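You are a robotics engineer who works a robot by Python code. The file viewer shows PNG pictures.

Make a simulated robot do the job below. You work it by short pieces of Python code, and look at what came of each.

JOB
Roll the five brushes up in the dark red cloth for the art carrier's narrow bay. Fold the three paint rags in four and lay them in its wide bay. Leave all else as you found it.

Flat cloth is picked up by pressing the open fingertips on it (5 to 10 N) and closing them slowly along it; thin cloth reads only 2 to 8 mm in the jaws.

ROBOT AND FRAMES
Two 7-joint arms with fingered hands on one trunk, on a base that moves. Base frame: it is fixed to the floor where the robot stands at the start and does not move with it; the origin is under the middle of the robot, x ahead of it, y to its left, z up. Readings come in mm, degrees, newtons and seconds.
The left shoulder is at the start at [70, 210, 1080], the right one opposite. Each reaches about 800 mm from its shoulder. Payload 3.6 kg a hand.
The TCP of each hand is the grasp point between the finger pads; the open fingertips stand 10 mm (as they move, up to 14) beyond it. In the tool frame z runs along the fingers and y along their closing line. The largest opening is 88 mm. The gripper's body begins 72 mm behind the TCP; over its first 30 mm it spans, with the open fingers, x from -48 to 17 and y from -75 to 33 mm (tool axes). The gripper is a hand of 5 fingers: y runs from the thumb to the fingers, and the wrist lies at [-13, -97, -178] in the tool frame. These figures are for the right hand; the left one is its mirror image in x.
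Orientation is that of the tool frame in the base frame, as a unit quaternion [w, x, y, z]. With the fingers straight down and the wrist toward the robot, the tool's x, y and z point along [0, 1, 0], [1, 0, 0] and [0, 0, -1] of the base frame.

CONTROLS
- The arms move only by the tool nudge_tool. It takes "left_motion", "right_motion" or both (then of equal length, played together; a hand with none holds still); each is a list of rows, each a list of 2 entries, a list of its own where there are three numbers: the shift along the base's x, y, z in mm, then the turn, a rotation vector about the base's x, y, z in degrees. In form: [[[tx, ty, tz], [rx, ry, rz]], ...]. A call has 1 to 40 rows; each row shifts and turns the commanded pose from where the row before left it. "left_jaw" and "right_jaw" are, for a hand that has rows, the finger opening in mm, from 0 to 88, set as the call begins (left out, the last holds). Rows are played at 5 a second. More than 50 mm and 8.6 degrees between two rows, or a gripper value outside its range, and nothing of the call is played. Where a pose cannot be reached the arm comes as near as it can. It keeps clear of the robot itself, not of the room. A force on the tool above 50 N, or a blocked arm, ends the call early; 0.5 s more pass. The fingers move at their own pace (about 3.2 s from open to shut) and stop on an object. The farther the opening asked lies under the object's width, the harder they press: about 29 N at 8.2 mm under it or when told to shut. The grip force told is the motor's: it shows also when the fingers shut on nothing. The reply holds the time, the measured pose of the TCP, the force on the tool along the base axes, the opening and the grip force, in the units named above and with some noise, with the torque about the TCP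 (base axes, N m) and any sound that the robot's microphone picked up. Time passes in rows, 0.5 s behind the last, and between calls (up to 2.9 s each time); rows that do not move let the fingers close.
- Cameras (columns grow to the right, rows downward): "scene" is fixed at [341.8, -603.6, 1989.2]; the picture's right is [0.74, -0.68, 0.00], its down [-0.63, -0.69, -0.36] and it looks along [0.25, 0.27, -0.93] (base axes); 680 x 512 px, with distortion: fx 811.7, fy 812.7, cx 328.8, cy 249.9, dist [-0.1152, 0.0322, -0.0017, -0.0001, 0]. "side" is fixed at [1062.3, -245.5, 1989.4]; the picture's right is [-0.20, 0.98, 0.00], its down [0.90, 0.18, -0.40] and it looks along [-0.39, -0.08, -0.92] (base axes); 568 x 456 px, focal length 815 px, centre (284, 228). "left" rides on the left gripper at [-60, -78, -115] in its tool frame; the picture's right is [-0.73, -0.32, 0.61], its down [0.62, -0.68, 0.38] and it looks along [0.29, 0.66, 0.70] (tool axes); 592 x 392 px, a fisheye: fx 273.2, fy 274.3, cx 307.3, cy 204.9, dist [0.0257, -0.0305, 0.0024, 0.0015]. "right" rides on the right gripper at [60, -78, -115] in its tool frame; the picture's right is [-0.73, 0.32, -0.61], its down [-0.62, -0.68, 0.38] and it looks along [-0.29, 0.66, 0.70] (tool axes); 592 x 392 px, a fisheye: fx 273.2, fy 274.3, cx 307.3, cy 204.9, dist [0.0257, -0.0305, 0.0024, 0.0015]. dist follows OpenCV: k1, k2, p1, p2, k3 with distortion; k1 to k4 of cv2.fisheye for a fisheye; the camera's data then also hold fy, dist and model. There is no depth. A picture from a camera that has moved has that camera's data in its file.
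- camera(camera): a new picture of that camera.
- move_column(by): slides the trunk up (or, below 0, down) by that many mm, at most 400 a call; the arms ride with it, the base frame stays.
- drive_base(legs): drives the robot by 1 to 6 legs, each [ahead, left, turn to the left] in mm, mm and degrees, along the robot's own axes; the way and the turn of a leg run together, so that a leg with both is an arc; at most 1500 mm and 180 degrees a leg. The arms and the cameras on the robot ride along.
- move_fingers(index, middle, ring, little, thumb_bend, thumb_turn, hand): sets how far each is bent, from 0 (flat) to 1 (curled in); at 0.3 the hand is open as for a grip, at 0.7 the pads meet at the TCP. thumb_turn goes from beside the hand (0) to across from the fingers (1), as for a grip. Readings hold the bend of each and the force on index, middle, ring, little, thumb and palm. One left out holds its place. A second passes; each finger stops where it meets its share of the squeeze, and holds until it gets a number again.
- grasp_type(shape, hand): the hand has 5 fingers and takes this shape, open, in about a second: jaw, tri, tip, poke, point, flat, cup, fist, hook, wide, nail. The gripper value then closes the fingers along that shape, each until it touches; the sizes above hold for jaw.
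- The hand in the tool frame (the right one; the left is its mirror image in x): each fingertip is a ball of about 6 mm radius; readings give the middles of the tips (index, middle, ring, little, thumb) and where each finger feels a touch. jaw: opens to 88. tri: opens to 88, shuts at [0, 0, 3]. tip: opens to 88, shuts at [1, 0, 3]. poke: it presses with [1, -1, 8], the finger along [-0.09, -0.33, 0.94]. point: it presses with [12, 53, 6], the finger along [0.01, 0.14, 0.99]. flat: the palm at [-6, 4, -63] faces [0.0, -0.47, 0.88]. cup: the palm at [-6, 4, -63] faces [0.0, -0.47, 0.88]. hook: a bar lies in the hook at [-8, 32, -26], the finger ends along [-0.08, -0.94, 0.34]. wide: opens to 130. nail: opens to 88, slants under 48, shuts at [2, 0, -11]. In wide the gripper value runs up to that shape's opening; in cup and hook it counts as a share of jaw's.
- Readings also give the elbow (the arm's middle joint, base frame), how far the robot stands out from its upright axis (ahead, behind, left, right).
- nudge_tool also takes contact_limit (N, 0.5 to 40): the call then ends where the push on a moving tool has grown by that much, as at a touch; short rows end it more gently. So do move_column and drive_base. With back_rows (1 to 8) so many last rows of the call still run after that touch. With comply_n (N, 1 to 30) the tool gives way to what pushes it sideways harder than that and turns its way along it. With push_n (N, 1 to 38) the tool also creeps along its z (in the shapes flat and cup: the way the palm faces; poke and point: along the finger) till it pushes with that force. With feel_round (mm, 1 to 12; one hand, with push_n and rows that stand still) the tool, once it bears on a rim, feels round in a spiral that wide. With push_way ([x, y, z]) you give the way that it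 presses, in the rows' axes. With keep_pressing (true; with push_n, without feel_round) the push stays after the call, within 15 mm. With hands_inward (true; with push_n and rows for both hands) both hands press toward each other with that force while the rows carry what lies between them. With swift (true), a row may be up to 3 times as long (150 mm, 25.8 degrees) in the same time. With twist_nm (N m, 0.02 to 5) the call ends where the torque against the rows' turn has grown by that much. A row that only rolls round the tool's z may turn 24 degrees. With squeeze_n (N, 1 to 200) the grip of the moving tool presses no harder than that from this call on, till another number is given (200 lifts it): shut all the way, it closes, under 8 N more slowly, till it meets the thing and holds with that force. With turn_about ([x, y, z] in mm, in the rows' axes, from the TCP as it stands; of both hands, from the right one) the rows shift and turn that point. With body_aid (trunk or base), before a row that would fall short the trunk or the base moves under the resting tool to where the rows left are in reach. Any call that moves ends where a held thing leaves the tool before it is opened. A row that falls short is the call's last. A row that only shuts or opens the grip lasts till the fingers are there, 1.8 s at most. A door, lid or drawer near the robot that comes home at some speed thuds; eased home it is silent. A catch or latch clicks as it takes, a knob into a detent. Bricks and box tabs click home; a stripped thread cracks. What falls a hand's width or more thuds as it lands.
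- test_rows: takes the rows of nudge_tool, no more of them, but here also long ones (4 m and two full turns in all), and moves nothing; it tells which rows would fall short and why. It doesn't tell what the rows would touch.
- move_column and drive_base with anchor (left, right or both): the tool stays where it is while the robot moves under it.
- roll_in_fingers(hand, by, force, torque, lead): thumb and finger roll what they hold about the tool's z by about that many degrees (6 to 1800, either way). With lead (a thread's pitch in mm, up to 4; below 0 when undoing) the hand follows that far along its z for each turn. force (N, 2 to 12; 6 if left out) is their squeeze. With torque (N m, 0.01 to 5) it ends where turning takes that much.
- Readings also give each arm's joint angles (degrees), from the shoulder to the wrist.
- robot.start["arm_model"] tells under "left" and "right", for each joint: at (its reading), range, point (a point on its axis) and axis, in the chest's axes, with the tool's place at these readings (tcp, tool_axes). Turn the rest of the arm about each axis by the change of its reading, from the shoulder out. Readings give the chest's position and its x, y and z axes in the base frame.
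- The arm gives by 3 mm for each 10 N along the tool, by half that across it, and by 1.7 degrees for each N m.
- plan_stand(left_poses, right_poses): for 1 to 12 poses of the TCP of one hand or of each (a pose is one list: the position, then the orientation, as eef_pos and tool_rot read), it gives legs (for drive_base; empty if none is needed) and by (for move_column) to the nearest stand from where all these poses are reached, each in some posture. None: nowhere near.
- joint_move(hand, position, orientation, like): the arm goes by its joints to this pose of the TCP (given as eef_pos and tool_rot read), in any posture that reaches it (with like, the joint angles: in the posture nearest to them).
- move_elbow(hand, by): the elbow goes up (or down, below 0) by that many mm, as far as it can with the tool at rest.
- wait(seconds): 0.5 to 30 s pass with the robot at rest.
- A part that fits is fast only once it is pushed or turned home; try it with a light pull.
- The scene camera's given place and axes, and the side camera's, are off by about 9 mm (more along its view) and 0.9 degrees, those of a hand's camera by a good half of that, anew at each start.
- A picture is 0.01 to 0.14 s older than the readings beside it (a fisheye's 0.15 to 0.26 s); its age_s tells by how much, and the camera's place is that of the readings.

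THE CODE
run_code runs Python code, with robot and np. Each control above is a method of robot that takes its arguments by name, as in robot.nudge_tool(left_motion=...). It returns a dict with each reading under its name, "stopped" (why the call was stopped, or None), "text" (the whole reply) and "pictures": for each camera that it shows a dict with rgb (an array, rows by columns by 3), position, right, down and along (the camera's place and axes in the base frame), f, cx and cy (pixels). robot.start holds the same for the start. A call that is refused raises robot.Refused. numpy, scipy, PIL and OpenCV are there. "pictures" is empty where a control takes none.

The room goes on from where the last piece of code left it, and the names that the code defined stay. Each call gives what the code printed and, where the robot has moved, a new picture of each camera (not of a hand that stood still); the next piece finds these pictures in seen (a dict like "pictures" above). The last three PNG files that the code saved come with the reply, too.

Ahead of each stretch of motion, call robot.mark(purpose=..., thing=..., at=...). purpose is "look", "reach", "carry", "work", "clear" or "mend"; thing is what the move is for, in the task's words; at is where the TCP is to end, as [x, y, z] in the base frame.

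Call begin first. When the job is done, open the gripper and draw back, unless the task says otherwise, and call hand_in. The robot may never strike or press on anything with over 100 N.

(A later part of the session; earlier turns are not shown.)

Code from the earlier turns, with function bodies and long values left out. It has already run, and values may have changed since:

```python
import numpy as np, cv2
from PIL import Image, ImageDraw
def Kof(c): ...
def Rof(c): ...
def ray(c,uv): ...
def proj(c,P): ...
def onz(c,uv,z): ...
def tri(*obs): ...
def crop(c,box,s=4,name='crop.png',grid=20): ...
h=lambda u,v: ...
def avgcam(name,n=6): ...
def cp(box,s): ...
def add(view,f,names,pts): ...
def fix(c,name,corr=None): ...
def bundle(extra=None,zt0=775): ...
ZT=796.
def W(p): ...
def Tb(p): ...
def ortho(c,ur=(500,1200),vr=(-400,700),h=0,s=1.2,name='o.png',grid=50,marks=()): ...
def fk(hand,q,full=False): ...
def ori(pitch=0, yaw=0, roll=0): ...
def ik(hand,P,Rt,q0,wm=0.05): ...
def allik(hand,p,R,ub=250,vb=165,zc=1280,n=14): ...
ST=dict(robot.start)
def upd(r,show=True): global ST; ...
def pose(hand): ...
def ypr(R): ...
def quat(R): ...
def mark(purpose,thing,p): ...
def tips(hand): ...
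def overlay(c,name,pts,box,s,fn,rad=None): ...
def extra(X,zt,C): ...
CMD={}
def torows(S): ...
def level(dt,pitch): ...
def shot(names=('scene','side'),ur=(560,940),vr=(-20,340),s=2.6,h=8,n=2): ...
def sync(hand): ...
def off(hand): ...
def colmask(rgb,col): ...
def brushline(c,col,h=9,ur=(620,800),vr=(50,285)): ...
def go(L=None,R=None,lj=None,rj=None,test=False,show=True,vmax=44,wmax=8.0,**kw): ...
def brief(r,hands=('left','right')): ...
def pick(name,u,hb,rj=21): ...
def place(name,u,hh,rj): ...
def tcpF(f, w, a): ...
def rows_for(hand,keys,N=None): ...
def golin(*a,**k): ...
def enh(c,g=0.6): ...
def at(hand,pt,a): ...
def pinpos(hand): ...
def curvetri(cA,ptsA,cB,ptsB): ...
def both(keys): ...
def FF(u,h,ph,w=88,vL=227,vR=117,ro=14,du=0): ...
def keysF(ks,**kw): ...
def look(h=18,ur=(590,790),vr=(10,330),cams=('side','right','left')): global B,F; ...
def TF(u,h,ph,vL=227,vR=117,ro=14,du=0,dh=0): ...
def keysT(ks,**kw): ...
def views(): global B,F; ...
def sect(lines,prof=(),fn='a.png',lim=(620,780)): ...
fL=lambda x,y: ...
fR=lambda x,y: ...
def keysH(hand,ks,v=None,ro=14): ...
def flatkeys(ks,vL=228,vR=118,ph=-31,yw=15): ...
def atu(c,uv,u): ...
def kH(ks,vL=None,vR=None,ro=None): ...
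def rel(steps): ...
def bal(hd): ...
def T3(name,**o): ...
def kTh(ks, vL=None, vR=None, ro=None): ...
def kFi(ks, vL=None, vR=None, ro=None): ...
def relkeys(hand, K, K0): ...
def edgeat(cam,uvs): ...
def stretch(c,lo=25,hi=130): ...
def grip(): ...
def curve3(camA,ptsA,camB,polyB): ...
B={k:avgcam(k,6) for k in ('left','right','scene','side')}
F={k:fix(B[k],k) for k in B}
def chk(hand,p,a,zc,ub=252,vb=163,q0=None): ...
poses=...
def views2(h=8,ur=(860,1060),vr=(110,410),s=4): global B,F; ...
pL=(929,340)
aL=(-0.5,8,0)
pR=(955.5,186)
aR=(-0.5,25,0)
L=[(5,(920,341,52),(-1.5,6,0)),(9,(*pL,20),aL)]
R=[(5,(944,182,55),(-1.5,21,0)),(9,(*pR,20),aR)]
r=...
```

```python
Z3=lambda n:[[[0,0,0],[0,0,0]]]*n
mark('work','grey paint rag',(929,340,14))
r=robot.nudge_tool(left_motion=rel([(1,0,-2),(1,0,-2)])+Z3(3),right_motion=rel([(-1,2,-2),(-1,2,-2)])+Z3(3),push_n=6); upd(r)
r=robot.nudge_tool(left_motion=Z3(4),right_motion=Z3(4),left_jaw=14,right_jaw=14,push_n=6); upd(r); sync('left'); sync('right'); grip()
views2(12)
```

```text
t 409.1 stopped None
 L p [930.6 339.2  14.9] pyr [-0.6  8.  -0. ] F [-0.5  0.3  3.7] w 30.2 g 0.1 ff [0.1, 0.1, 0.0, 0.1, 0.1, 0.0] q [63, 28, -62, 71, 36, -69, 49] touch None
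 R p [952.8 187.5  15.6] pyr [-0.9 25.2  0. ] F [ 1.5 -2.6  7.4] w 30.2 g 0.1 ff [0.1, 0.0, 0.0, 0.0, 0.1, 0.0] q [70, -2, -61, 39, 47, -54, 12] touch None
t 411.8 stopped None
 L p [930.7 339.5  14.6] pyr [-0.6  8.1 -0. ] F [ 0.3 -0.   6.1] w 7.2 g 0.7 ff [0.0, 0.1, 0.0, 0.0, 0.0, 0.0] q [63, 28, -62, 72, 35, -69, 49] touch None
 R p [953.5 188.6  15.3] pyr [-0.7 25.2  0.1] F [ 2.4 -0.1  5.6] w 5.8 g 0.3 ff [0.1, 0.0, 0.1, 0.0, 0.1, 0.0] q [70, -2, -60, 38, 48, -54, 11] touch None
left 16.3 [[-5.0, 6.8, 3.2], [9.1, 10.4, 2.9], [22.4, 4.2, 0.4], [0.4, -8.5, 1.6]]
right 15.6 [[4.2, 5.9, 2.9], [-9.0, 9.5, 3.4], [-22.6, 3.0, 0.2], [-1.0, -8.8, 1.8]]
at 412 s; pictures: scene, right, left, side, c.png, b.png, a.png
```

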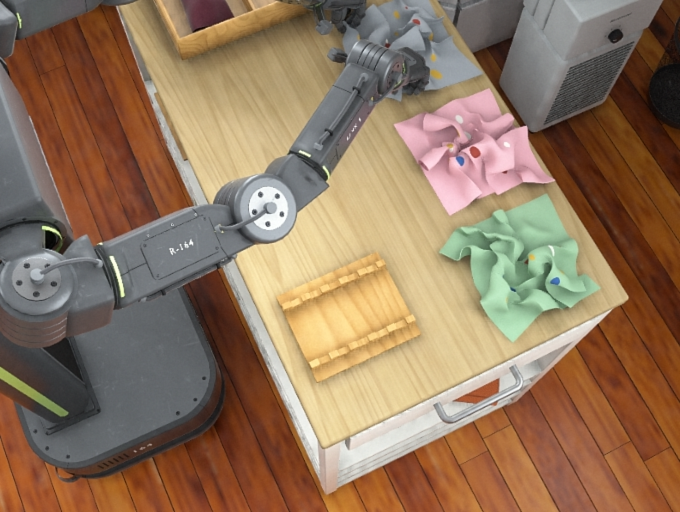

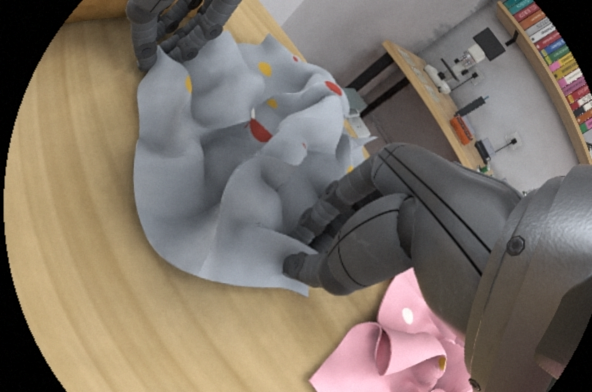

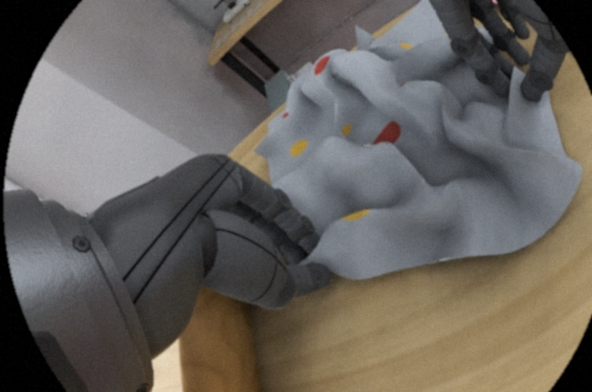

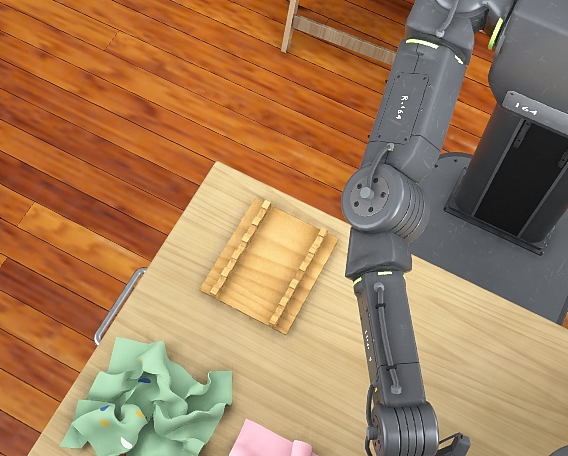

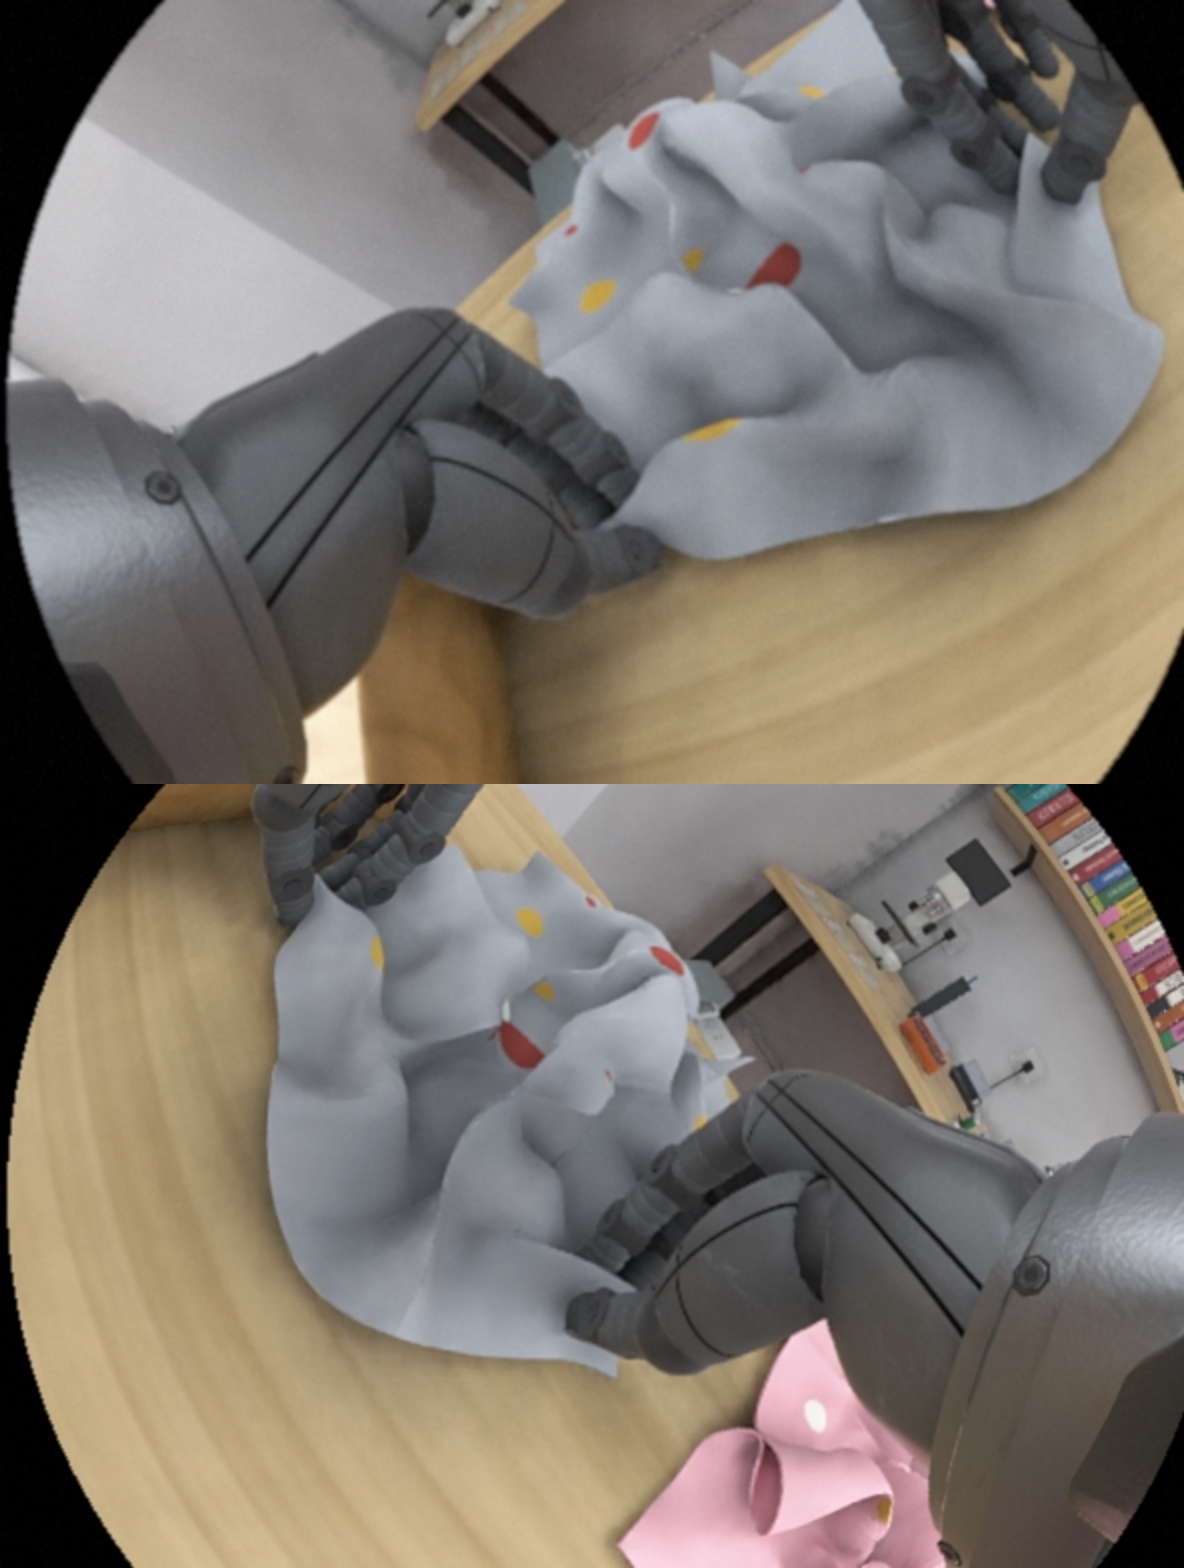

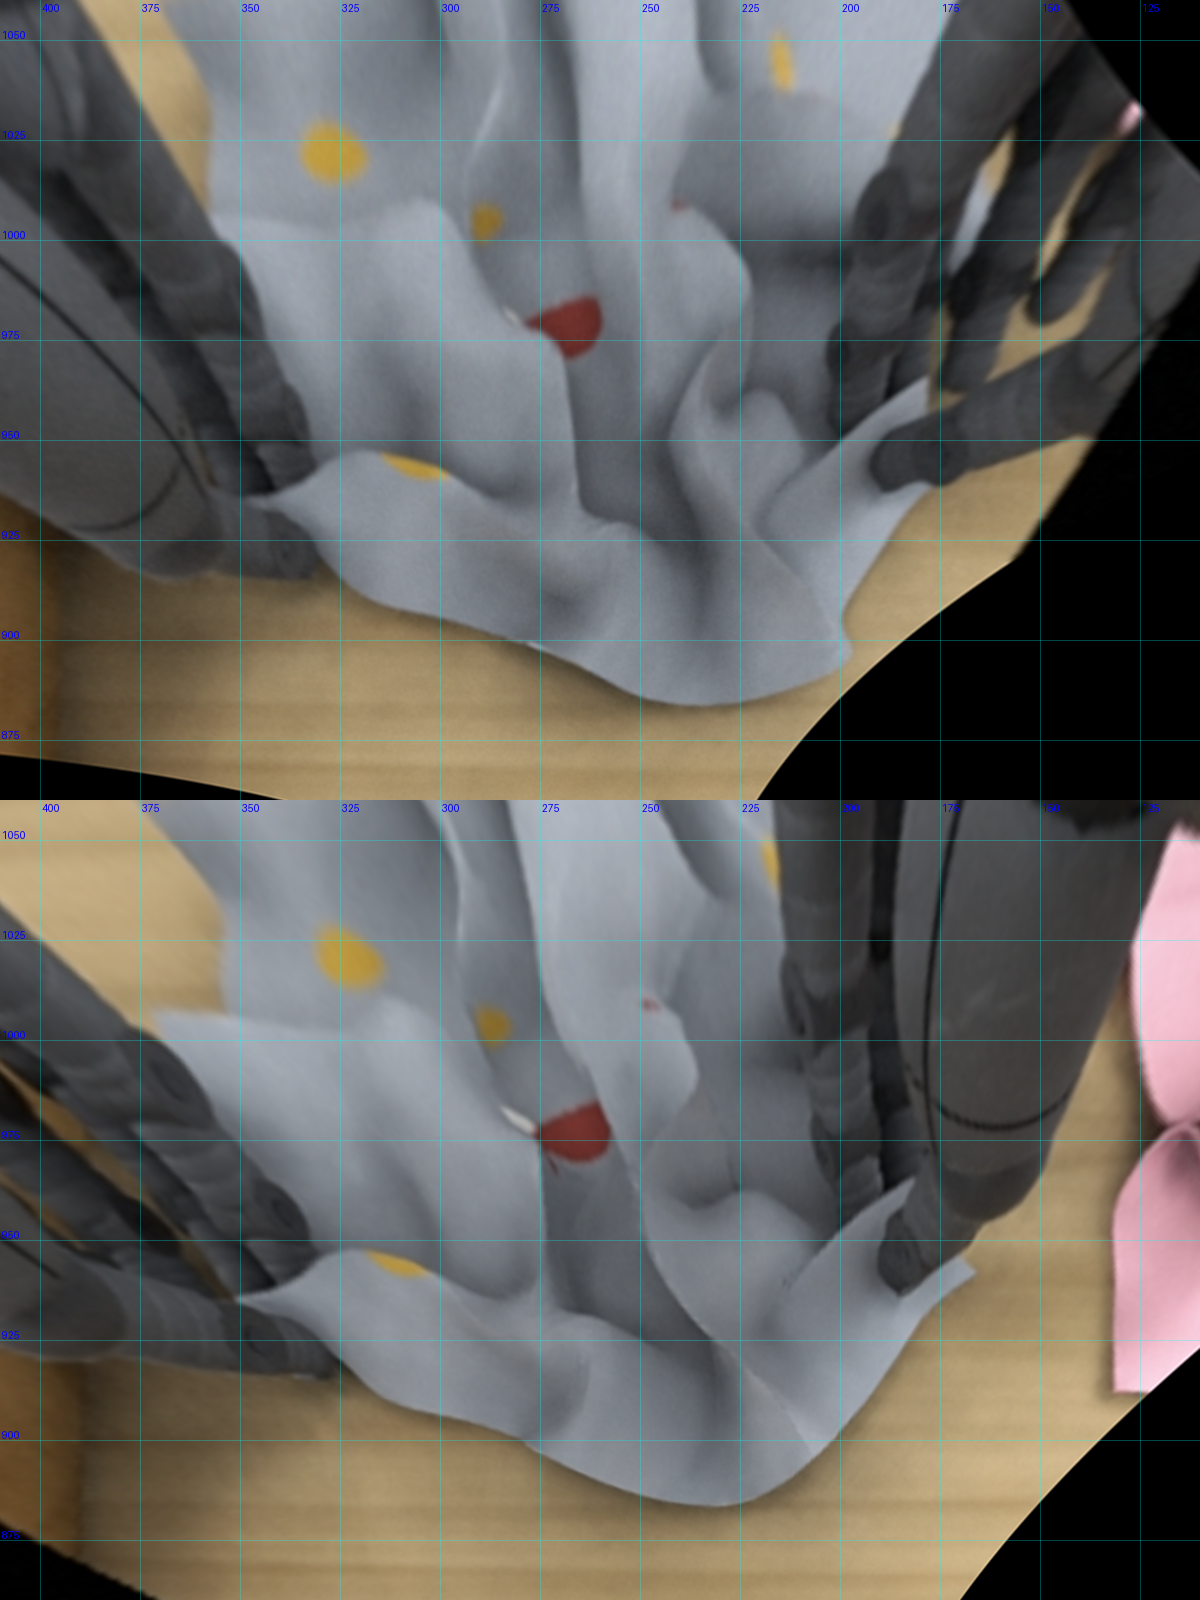

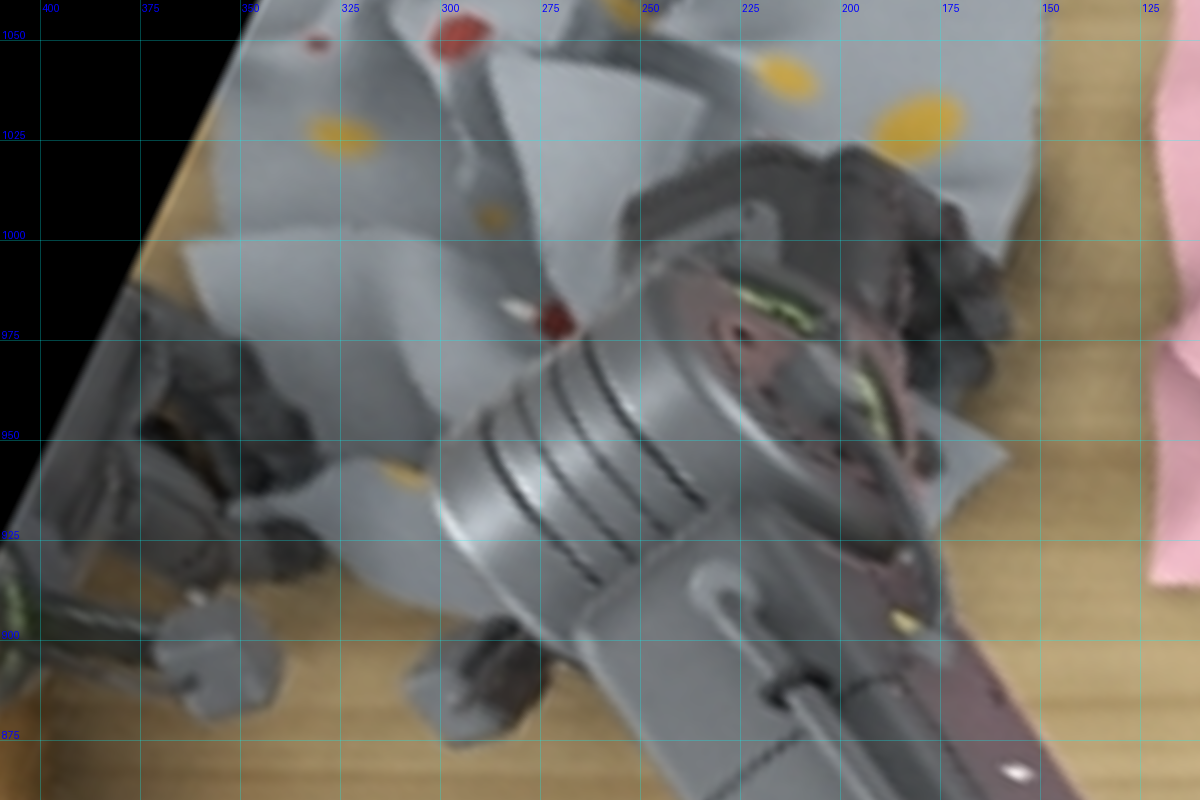

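```python
r=robot.nudge_tool(left_motion=rel([(0,0,0.7),(0,0,0.7)])+Z3(3),right_motion=rel([(0,0,0.7),(0,0,0.7)])+Z3(3),left_jaw=0,right_jaw=0,squeeze_n=200); upd(r); sync('left'); sync('right'); grip()
print(CMD)
views2(12)
```

```text
t 413.2 stopped None
 L p [931.  338.9  15. ] pyr [-0.5  8.1  0. ] F [0.4 0.4 4. ] w 1.0 g 28.8 ff [0.0, 0.0, 0.0, 0.1, 0.0, 0.1] q [63, 27, -62, 71, 35, -69, 49] touch None
 R p [953.2 187.8  15.6] pyr [-0.7 25.2  0.1] F [ 0.7 -1.5  4.2] w 1.0 g 29.0 ff [0.0, 0.0, 0.0, 0.0, 0.1, 0.1] q [71, -1, -64, 38, 50, -53, 12] touch None
left 11.8 [[-5.0, 5.9, 3.8], [9.7, 6.5, 3.3], [23.4, 0.5, 0.8], [-0.7, -4.8, 1.4]]
right 11.0 [[4.9, 4.3, 1.9], [-6.9, 8.2, 3.4], [-22.9, -0.2, -0.2], [0.7, -5.9, 1.6]]
{'left': (array([931. , 338.9,  13.4]), array([-0.5,  8.1,  0. ])), 'right': (array([953.2, 187.8,  13.9]), array([-0.7, 25.2,  0.1]))}
at 413 s; pictures: scene, right, left, side, c.png, b.png, a.png
```

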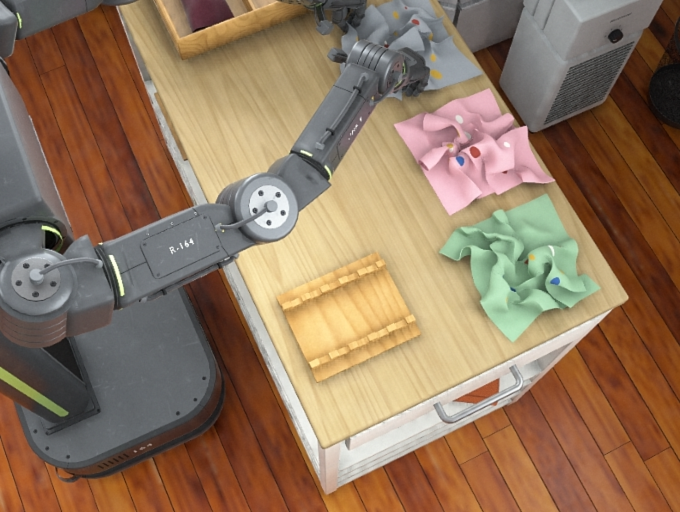

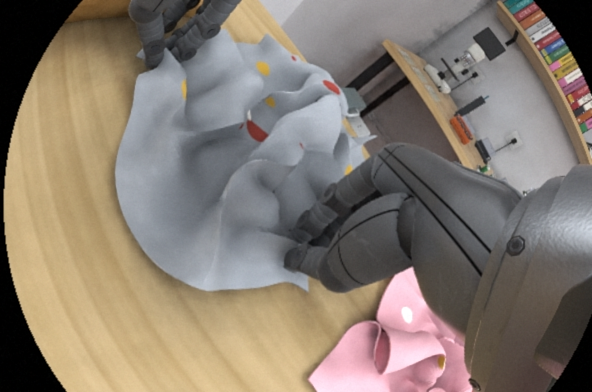

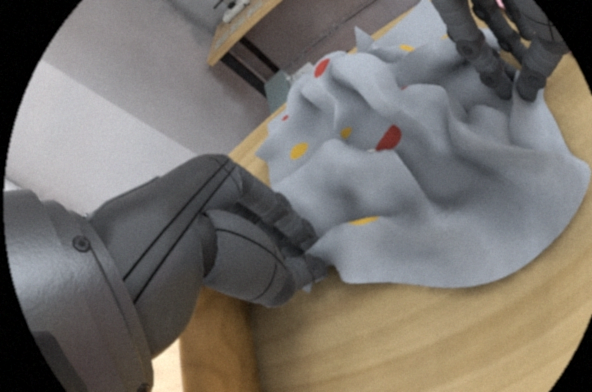

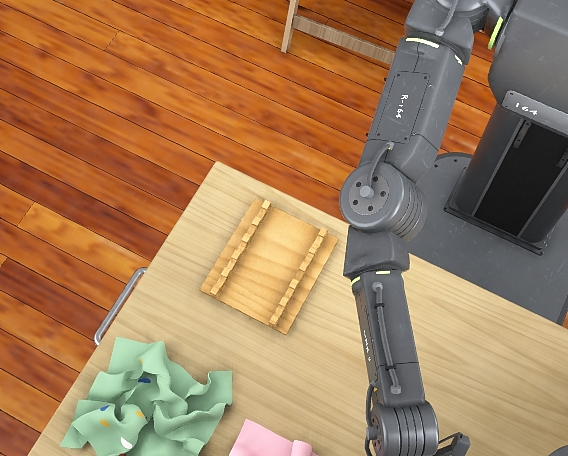

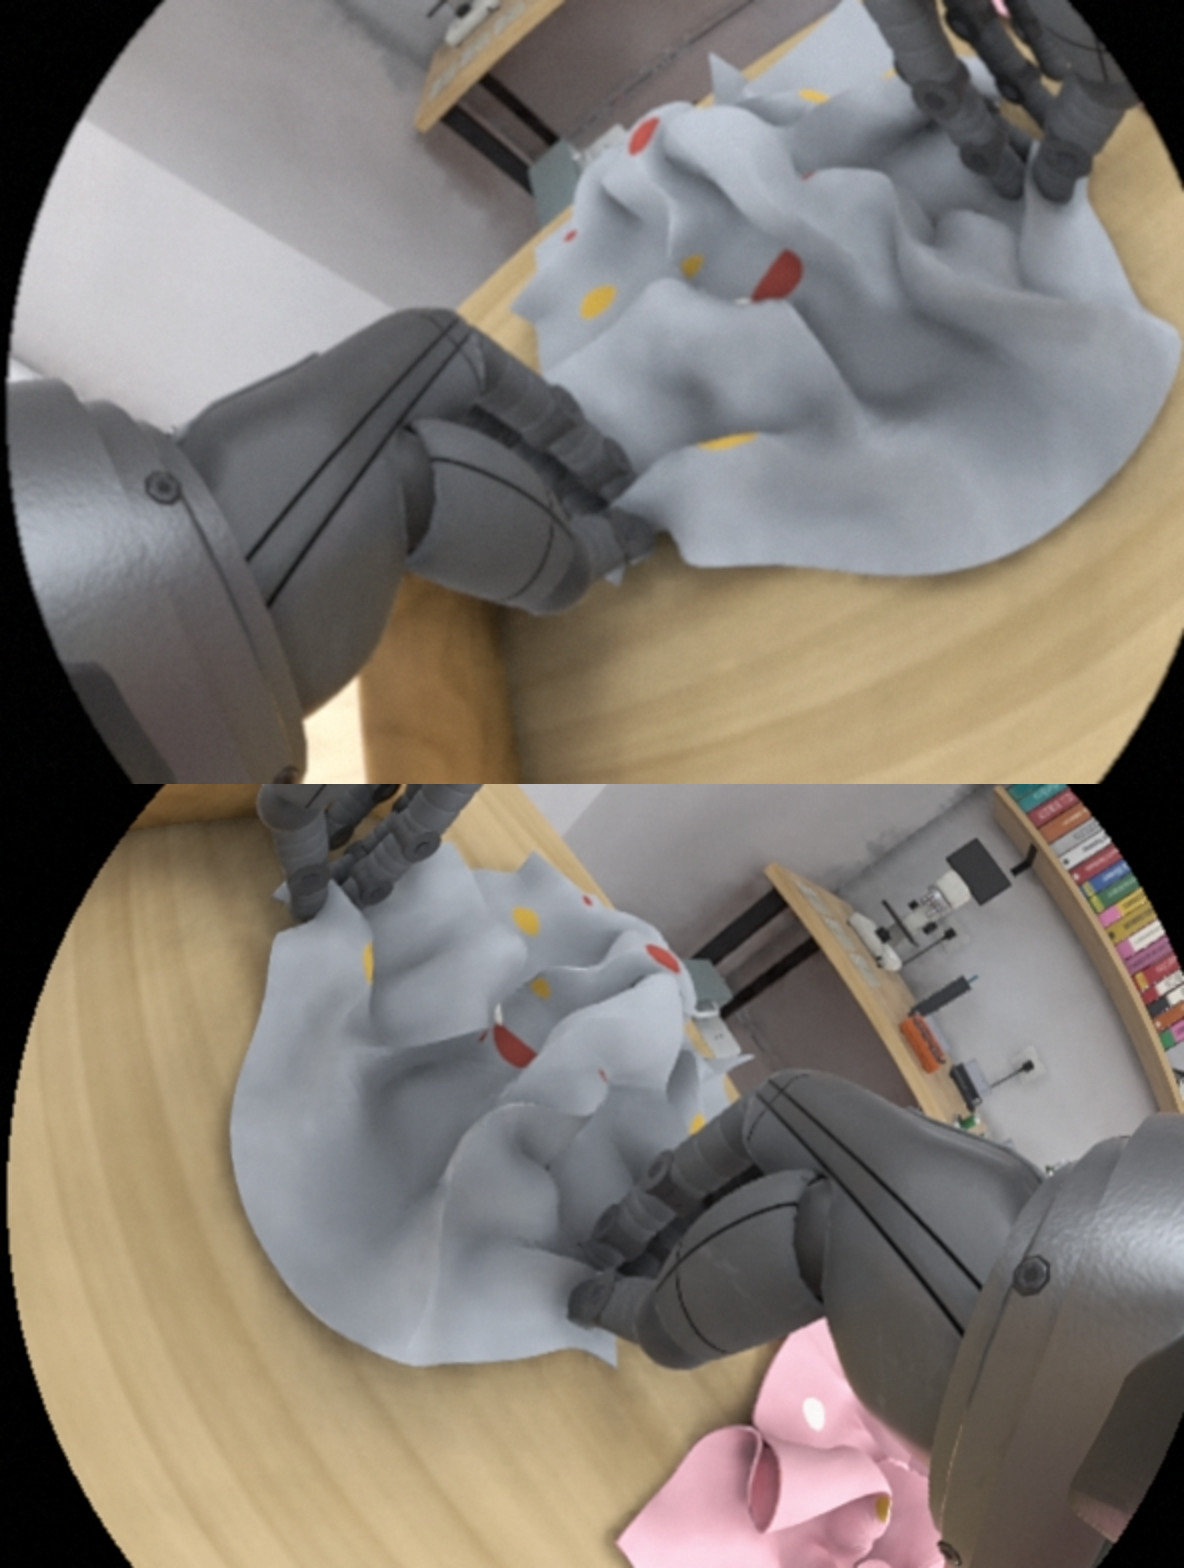

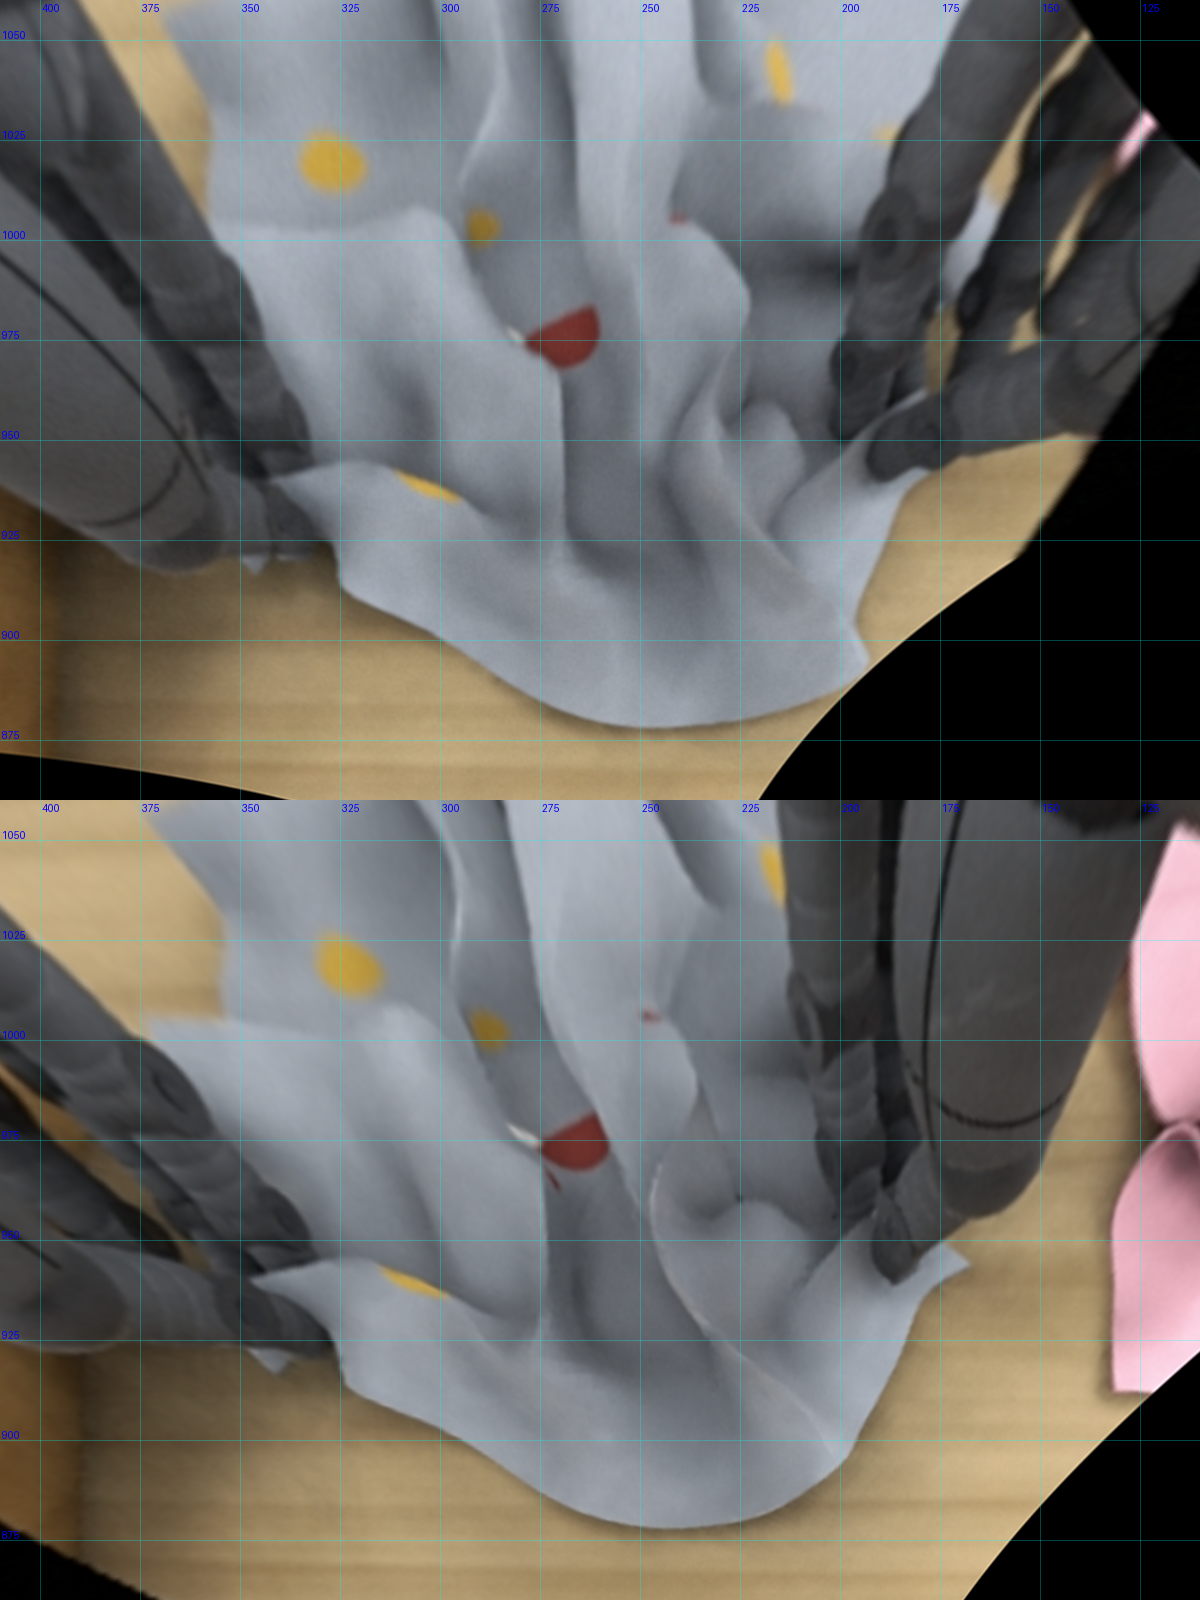

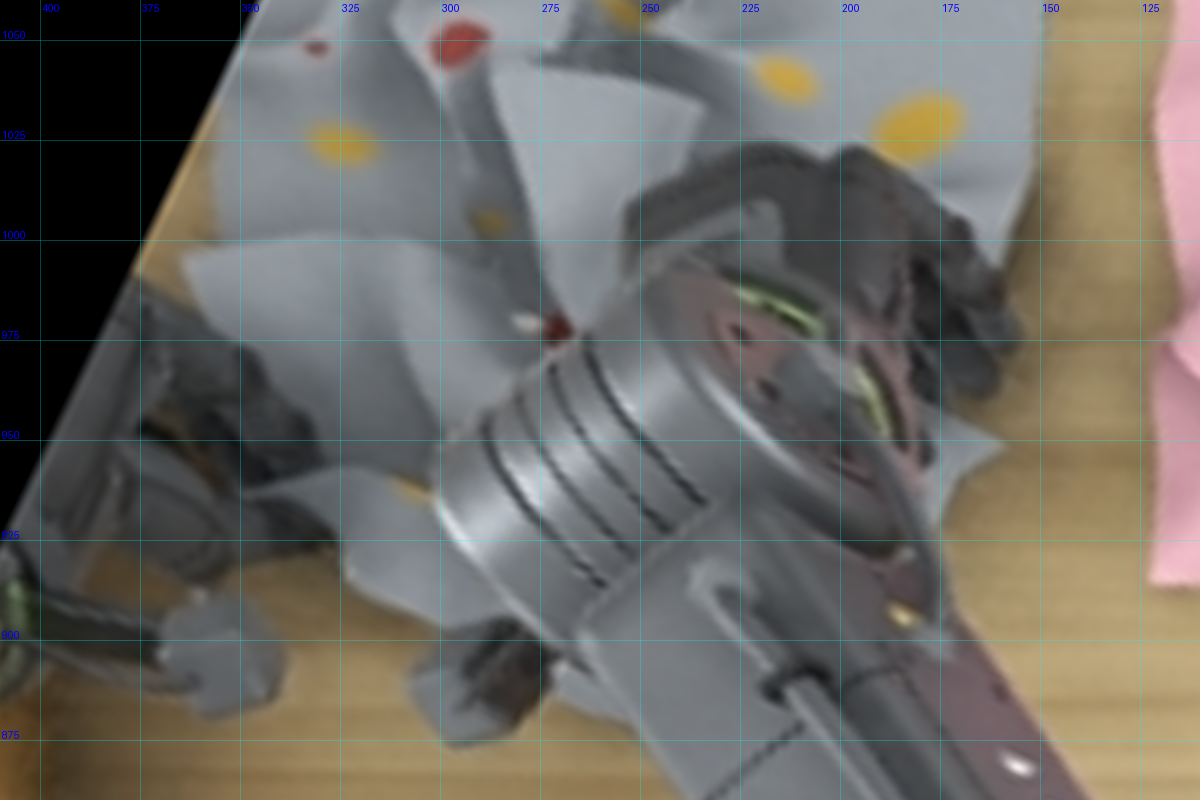

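```python
L=[(3,(928,339,35),(-1,6,0)),(10,(895,338,140),(-14,2,0)),(18,(800,335,265),(-32,0,0))]
R=[(3,(945,183,35),(-1,22,0)),(10,(897,148,140),(-14,8,0)),(18,(800,130,265),(-32,0,0))]
r=go(L=L,R=R,test=True)
if 'every row' in r['text']:
    mark('work','grey paint rag',(800,335,265))
    r=go(L=L,R=R); grip(); print([ (hd,Tb(ST[hd+'_elbow']).round()) for hd in ('left','right')])
def views3():
    global B,F
    B={k:avgcam(k,3) for k in ('left','right','scene','side')}; F={k:fix(B[k],k) for k in B}
    im=Image.new('RGB',(1184,1568)); 
    for i,k in enumerate(('left','right')): im.paste(Image.fromarray(enh(B[k],.9)['rgb']).resize((1184,784),Image.BICUBIC),(0,784*i))
    im.save('c.png')
    crop(B['scene'],(170,0,470,260),4,'a.png',20)
views3()
```

```text
18 every row is in reach
left fingertips at the last pose, as now bent (base frame): [[868.0, 76.0, 1062.0], [874.0, 90.0, 1062.0], [872.0, 105.0, 1061.0], [871.0, 117.0, 1071.0], [860.0, 83.0, 1058.0]]
right fingertips at the last pose, as now bent (base frame): [[809.0, -110.0, 1060.0], [807.0, -123.0, 1061.0], [795.0, -136.0, 1060.0], [788.0, -147.0, 1070.0], [799.0, -111.0, 1055.0]]
t 418.0 stopped None
 L p [800.  335.8 265.1] pyr [-32.1   0.1  -0.1] F [ 1.9  0.2 -0.6] w 0.0 g 28.8 ff [0.0, 0.1, 0.1, 0.0, 0.0, 0.0] q [96, 57, -82, 129, 34, -78, 77] touch None
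 R p [799.3 130.  264.2] pyr [-31.6  -0.   -0. ] F [-0.7 -1.2 -0.5] w 0.7 g 29.0 ff [0.0, 0.0, 0.0, 0.1, 0.1, 0.0] q [119, 28, -107, 120, 41, -81, 102] touch None
left 11.6 [[-4.9, 4.9, 4.1], [11.8, 6.1, 3.8], [22.6, -1.3, 0.3], [0.2, -5.4, 2.8]]
right 12.3 [[4.0, 5.9, 2.9], [-6.9, 8.2, 3.4], [-23.0, -1.2, -0.1], [0.7, -5.9, 1.6]]
[('left', array([511., 616., 320.])), ('right', array([ 572., -165.,  428.]))]
at 419 s; pictures: scene, right, left, side, c.png, a.png
```

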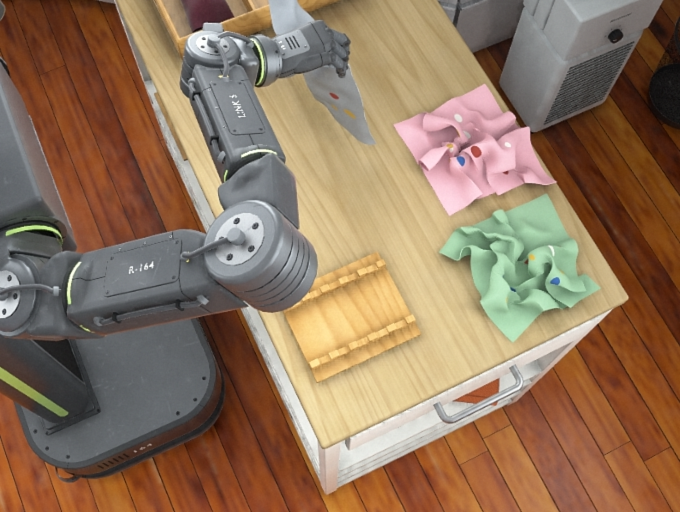

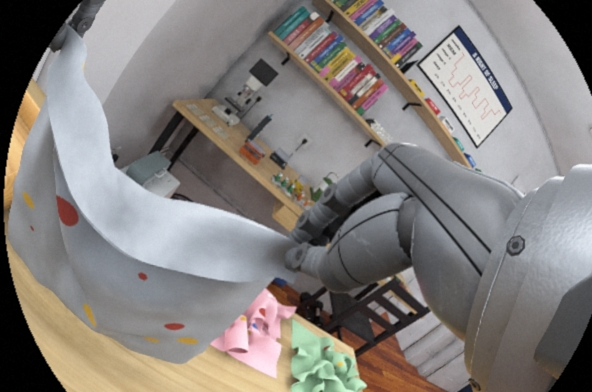

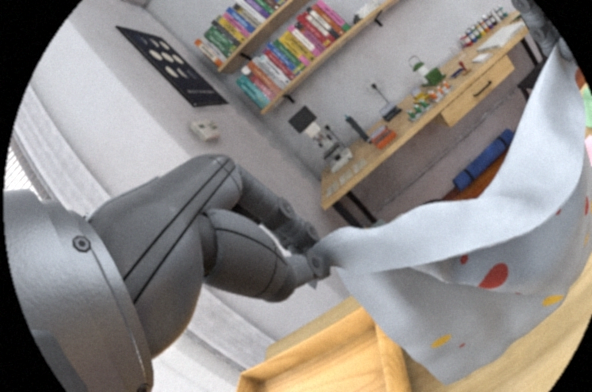

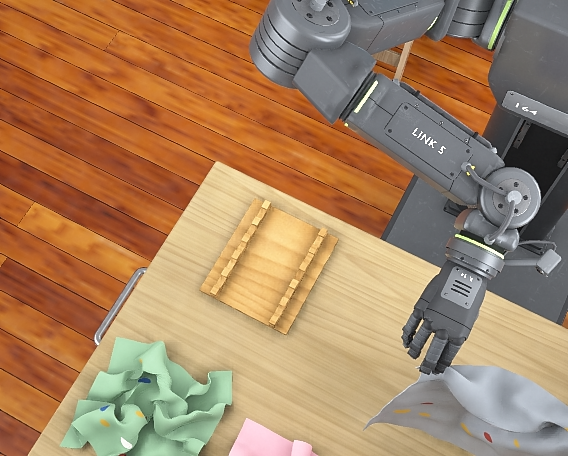

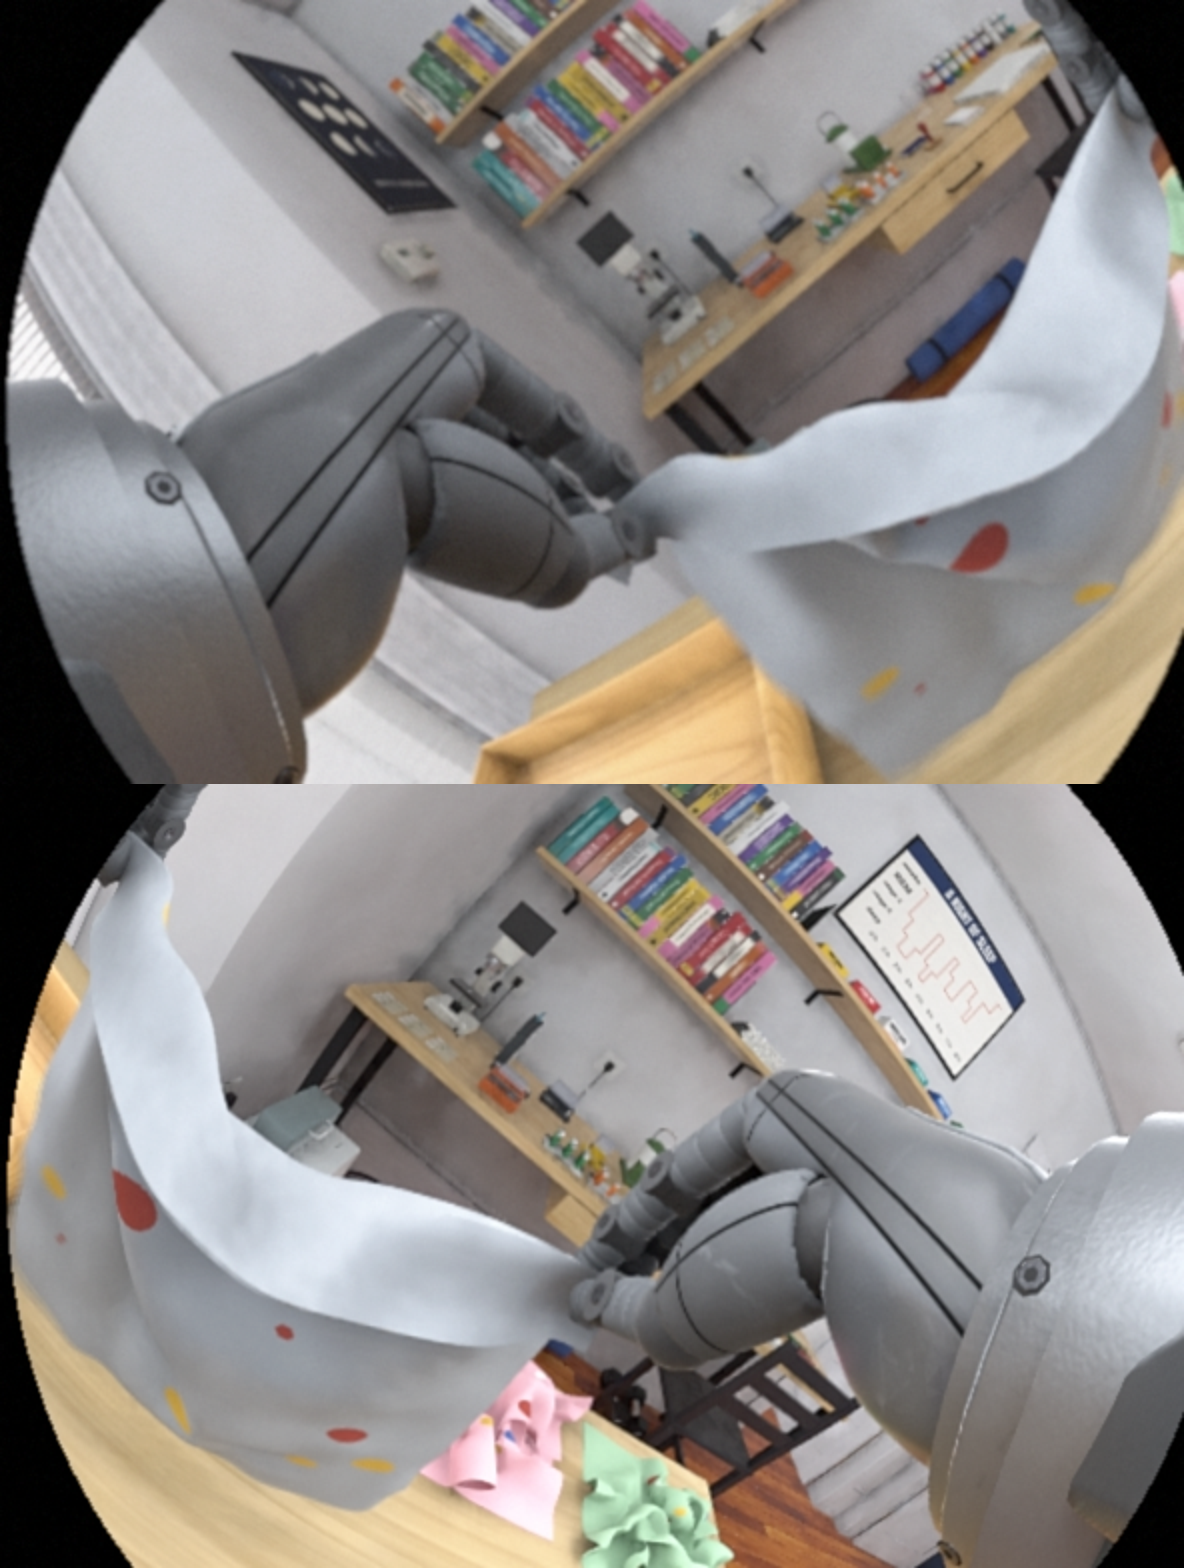

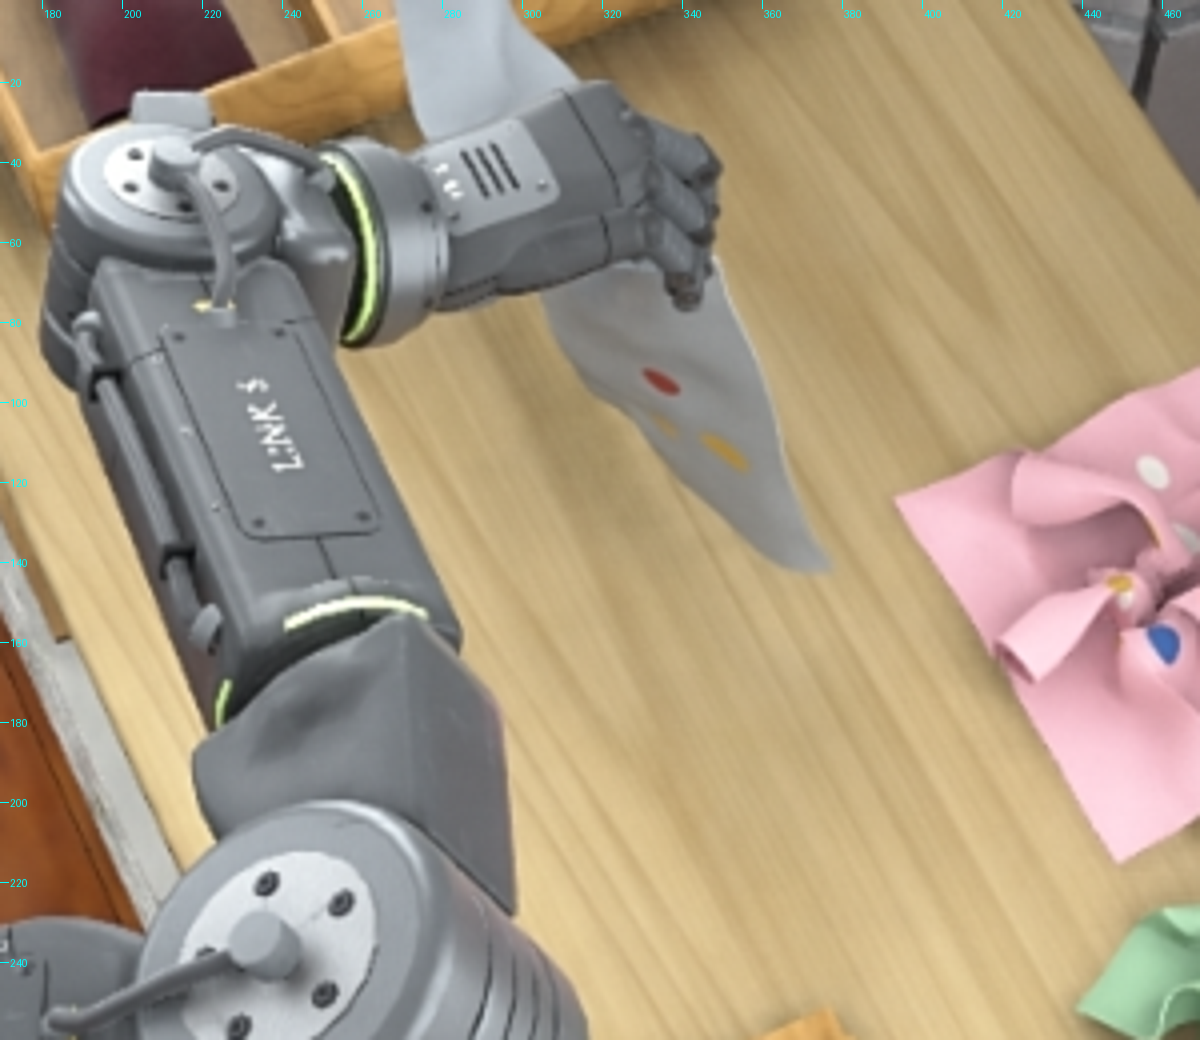

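```python
Fx=F
T3('BR',scene=(377,142),side=(365,430))
T3('BR+r',scene=(377,142),side=(365,430),right=(182,363))
T3('red',left=(490,273),right=(67,208),side=(488,437))
T3('yel',left=(440,341),right=(27,199))
T3('yel2',left=(547,297),right=(90,313),side=(476,447))
T3('sag',left=(485,197),right=(115,166))
crop(enh(B['side'],.7),(350,340,568,456),5,'b.png',10)
# front view on vertical plane
def front(c,u0,vr,hr,s=3,grid=25):
    hs=np.arange(hr[1],hr[0],-1/s); vs=np.arange(vr[1],vr[0],-1/s)
    Hh,V=np.meshgrid(hs,vs,indexing='ij')
    uv=proj(c,W(np.c_[np.full(Hh.size,u0),V.ravel(),Hh.ravel()])).reshape(Hh.shape+(2,)).astype(np.float32)
    im=Image.fromarray(cv2.remap(c['rgb'],uv[...,0],uv[...,1],cv2.INTER_CUBIC)); d=ImageDraw.Draw(im,'RGBA')
    for h in range(int(np.ceil(hr[0]/grid))*grid,hr[1],grid):
        y=(hr[1]-h)*s; d.line([(0,y),(im.width,y)],fill=(0,255,255,70)); d.text((2,y-11),str(h),fill='blue')
    for v in range(int(np.ceil(vr[0]/grid))*grid,vr[1],grid):
        x=(vr[1]-v)*s; d.line([(x,0),(x,im.height)],fill=(0,255,255,70)); d.text((x+2,2),str(v),fill='blue')
    return im
def fronts(u0,vr=(50,400),hr=(-10,290),s=2.4,fn='a.png'):
    a=[front(F[k],u0,vr,hr,s) for k in ('left','right')]
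    im=Image.new('RGB',(a[0].width*2,a[0].height)); im.paste(a[0],(0,0)); im.paste(a[1],(a[0].width,0)); im.save(fn)
fronts(815)
```

```text
BR [862.5  93.3  37.5] [2.1, 2.1]
BR+r [860.   96.8  20.6] [8.8, 2.8, 7.0]
red [815.1 253.3 157.2] [3.1, 19.1, 21.8]
yel [811.4 320.  126.4] [0.7, 0.7]
yel2 [814.6 223.   66.4] [7.2, 7.4, 13.2]
sag [791.7 240.2 234.3] [0.1, 0.1]
at 419 s; pictures: b.png, a.png
```

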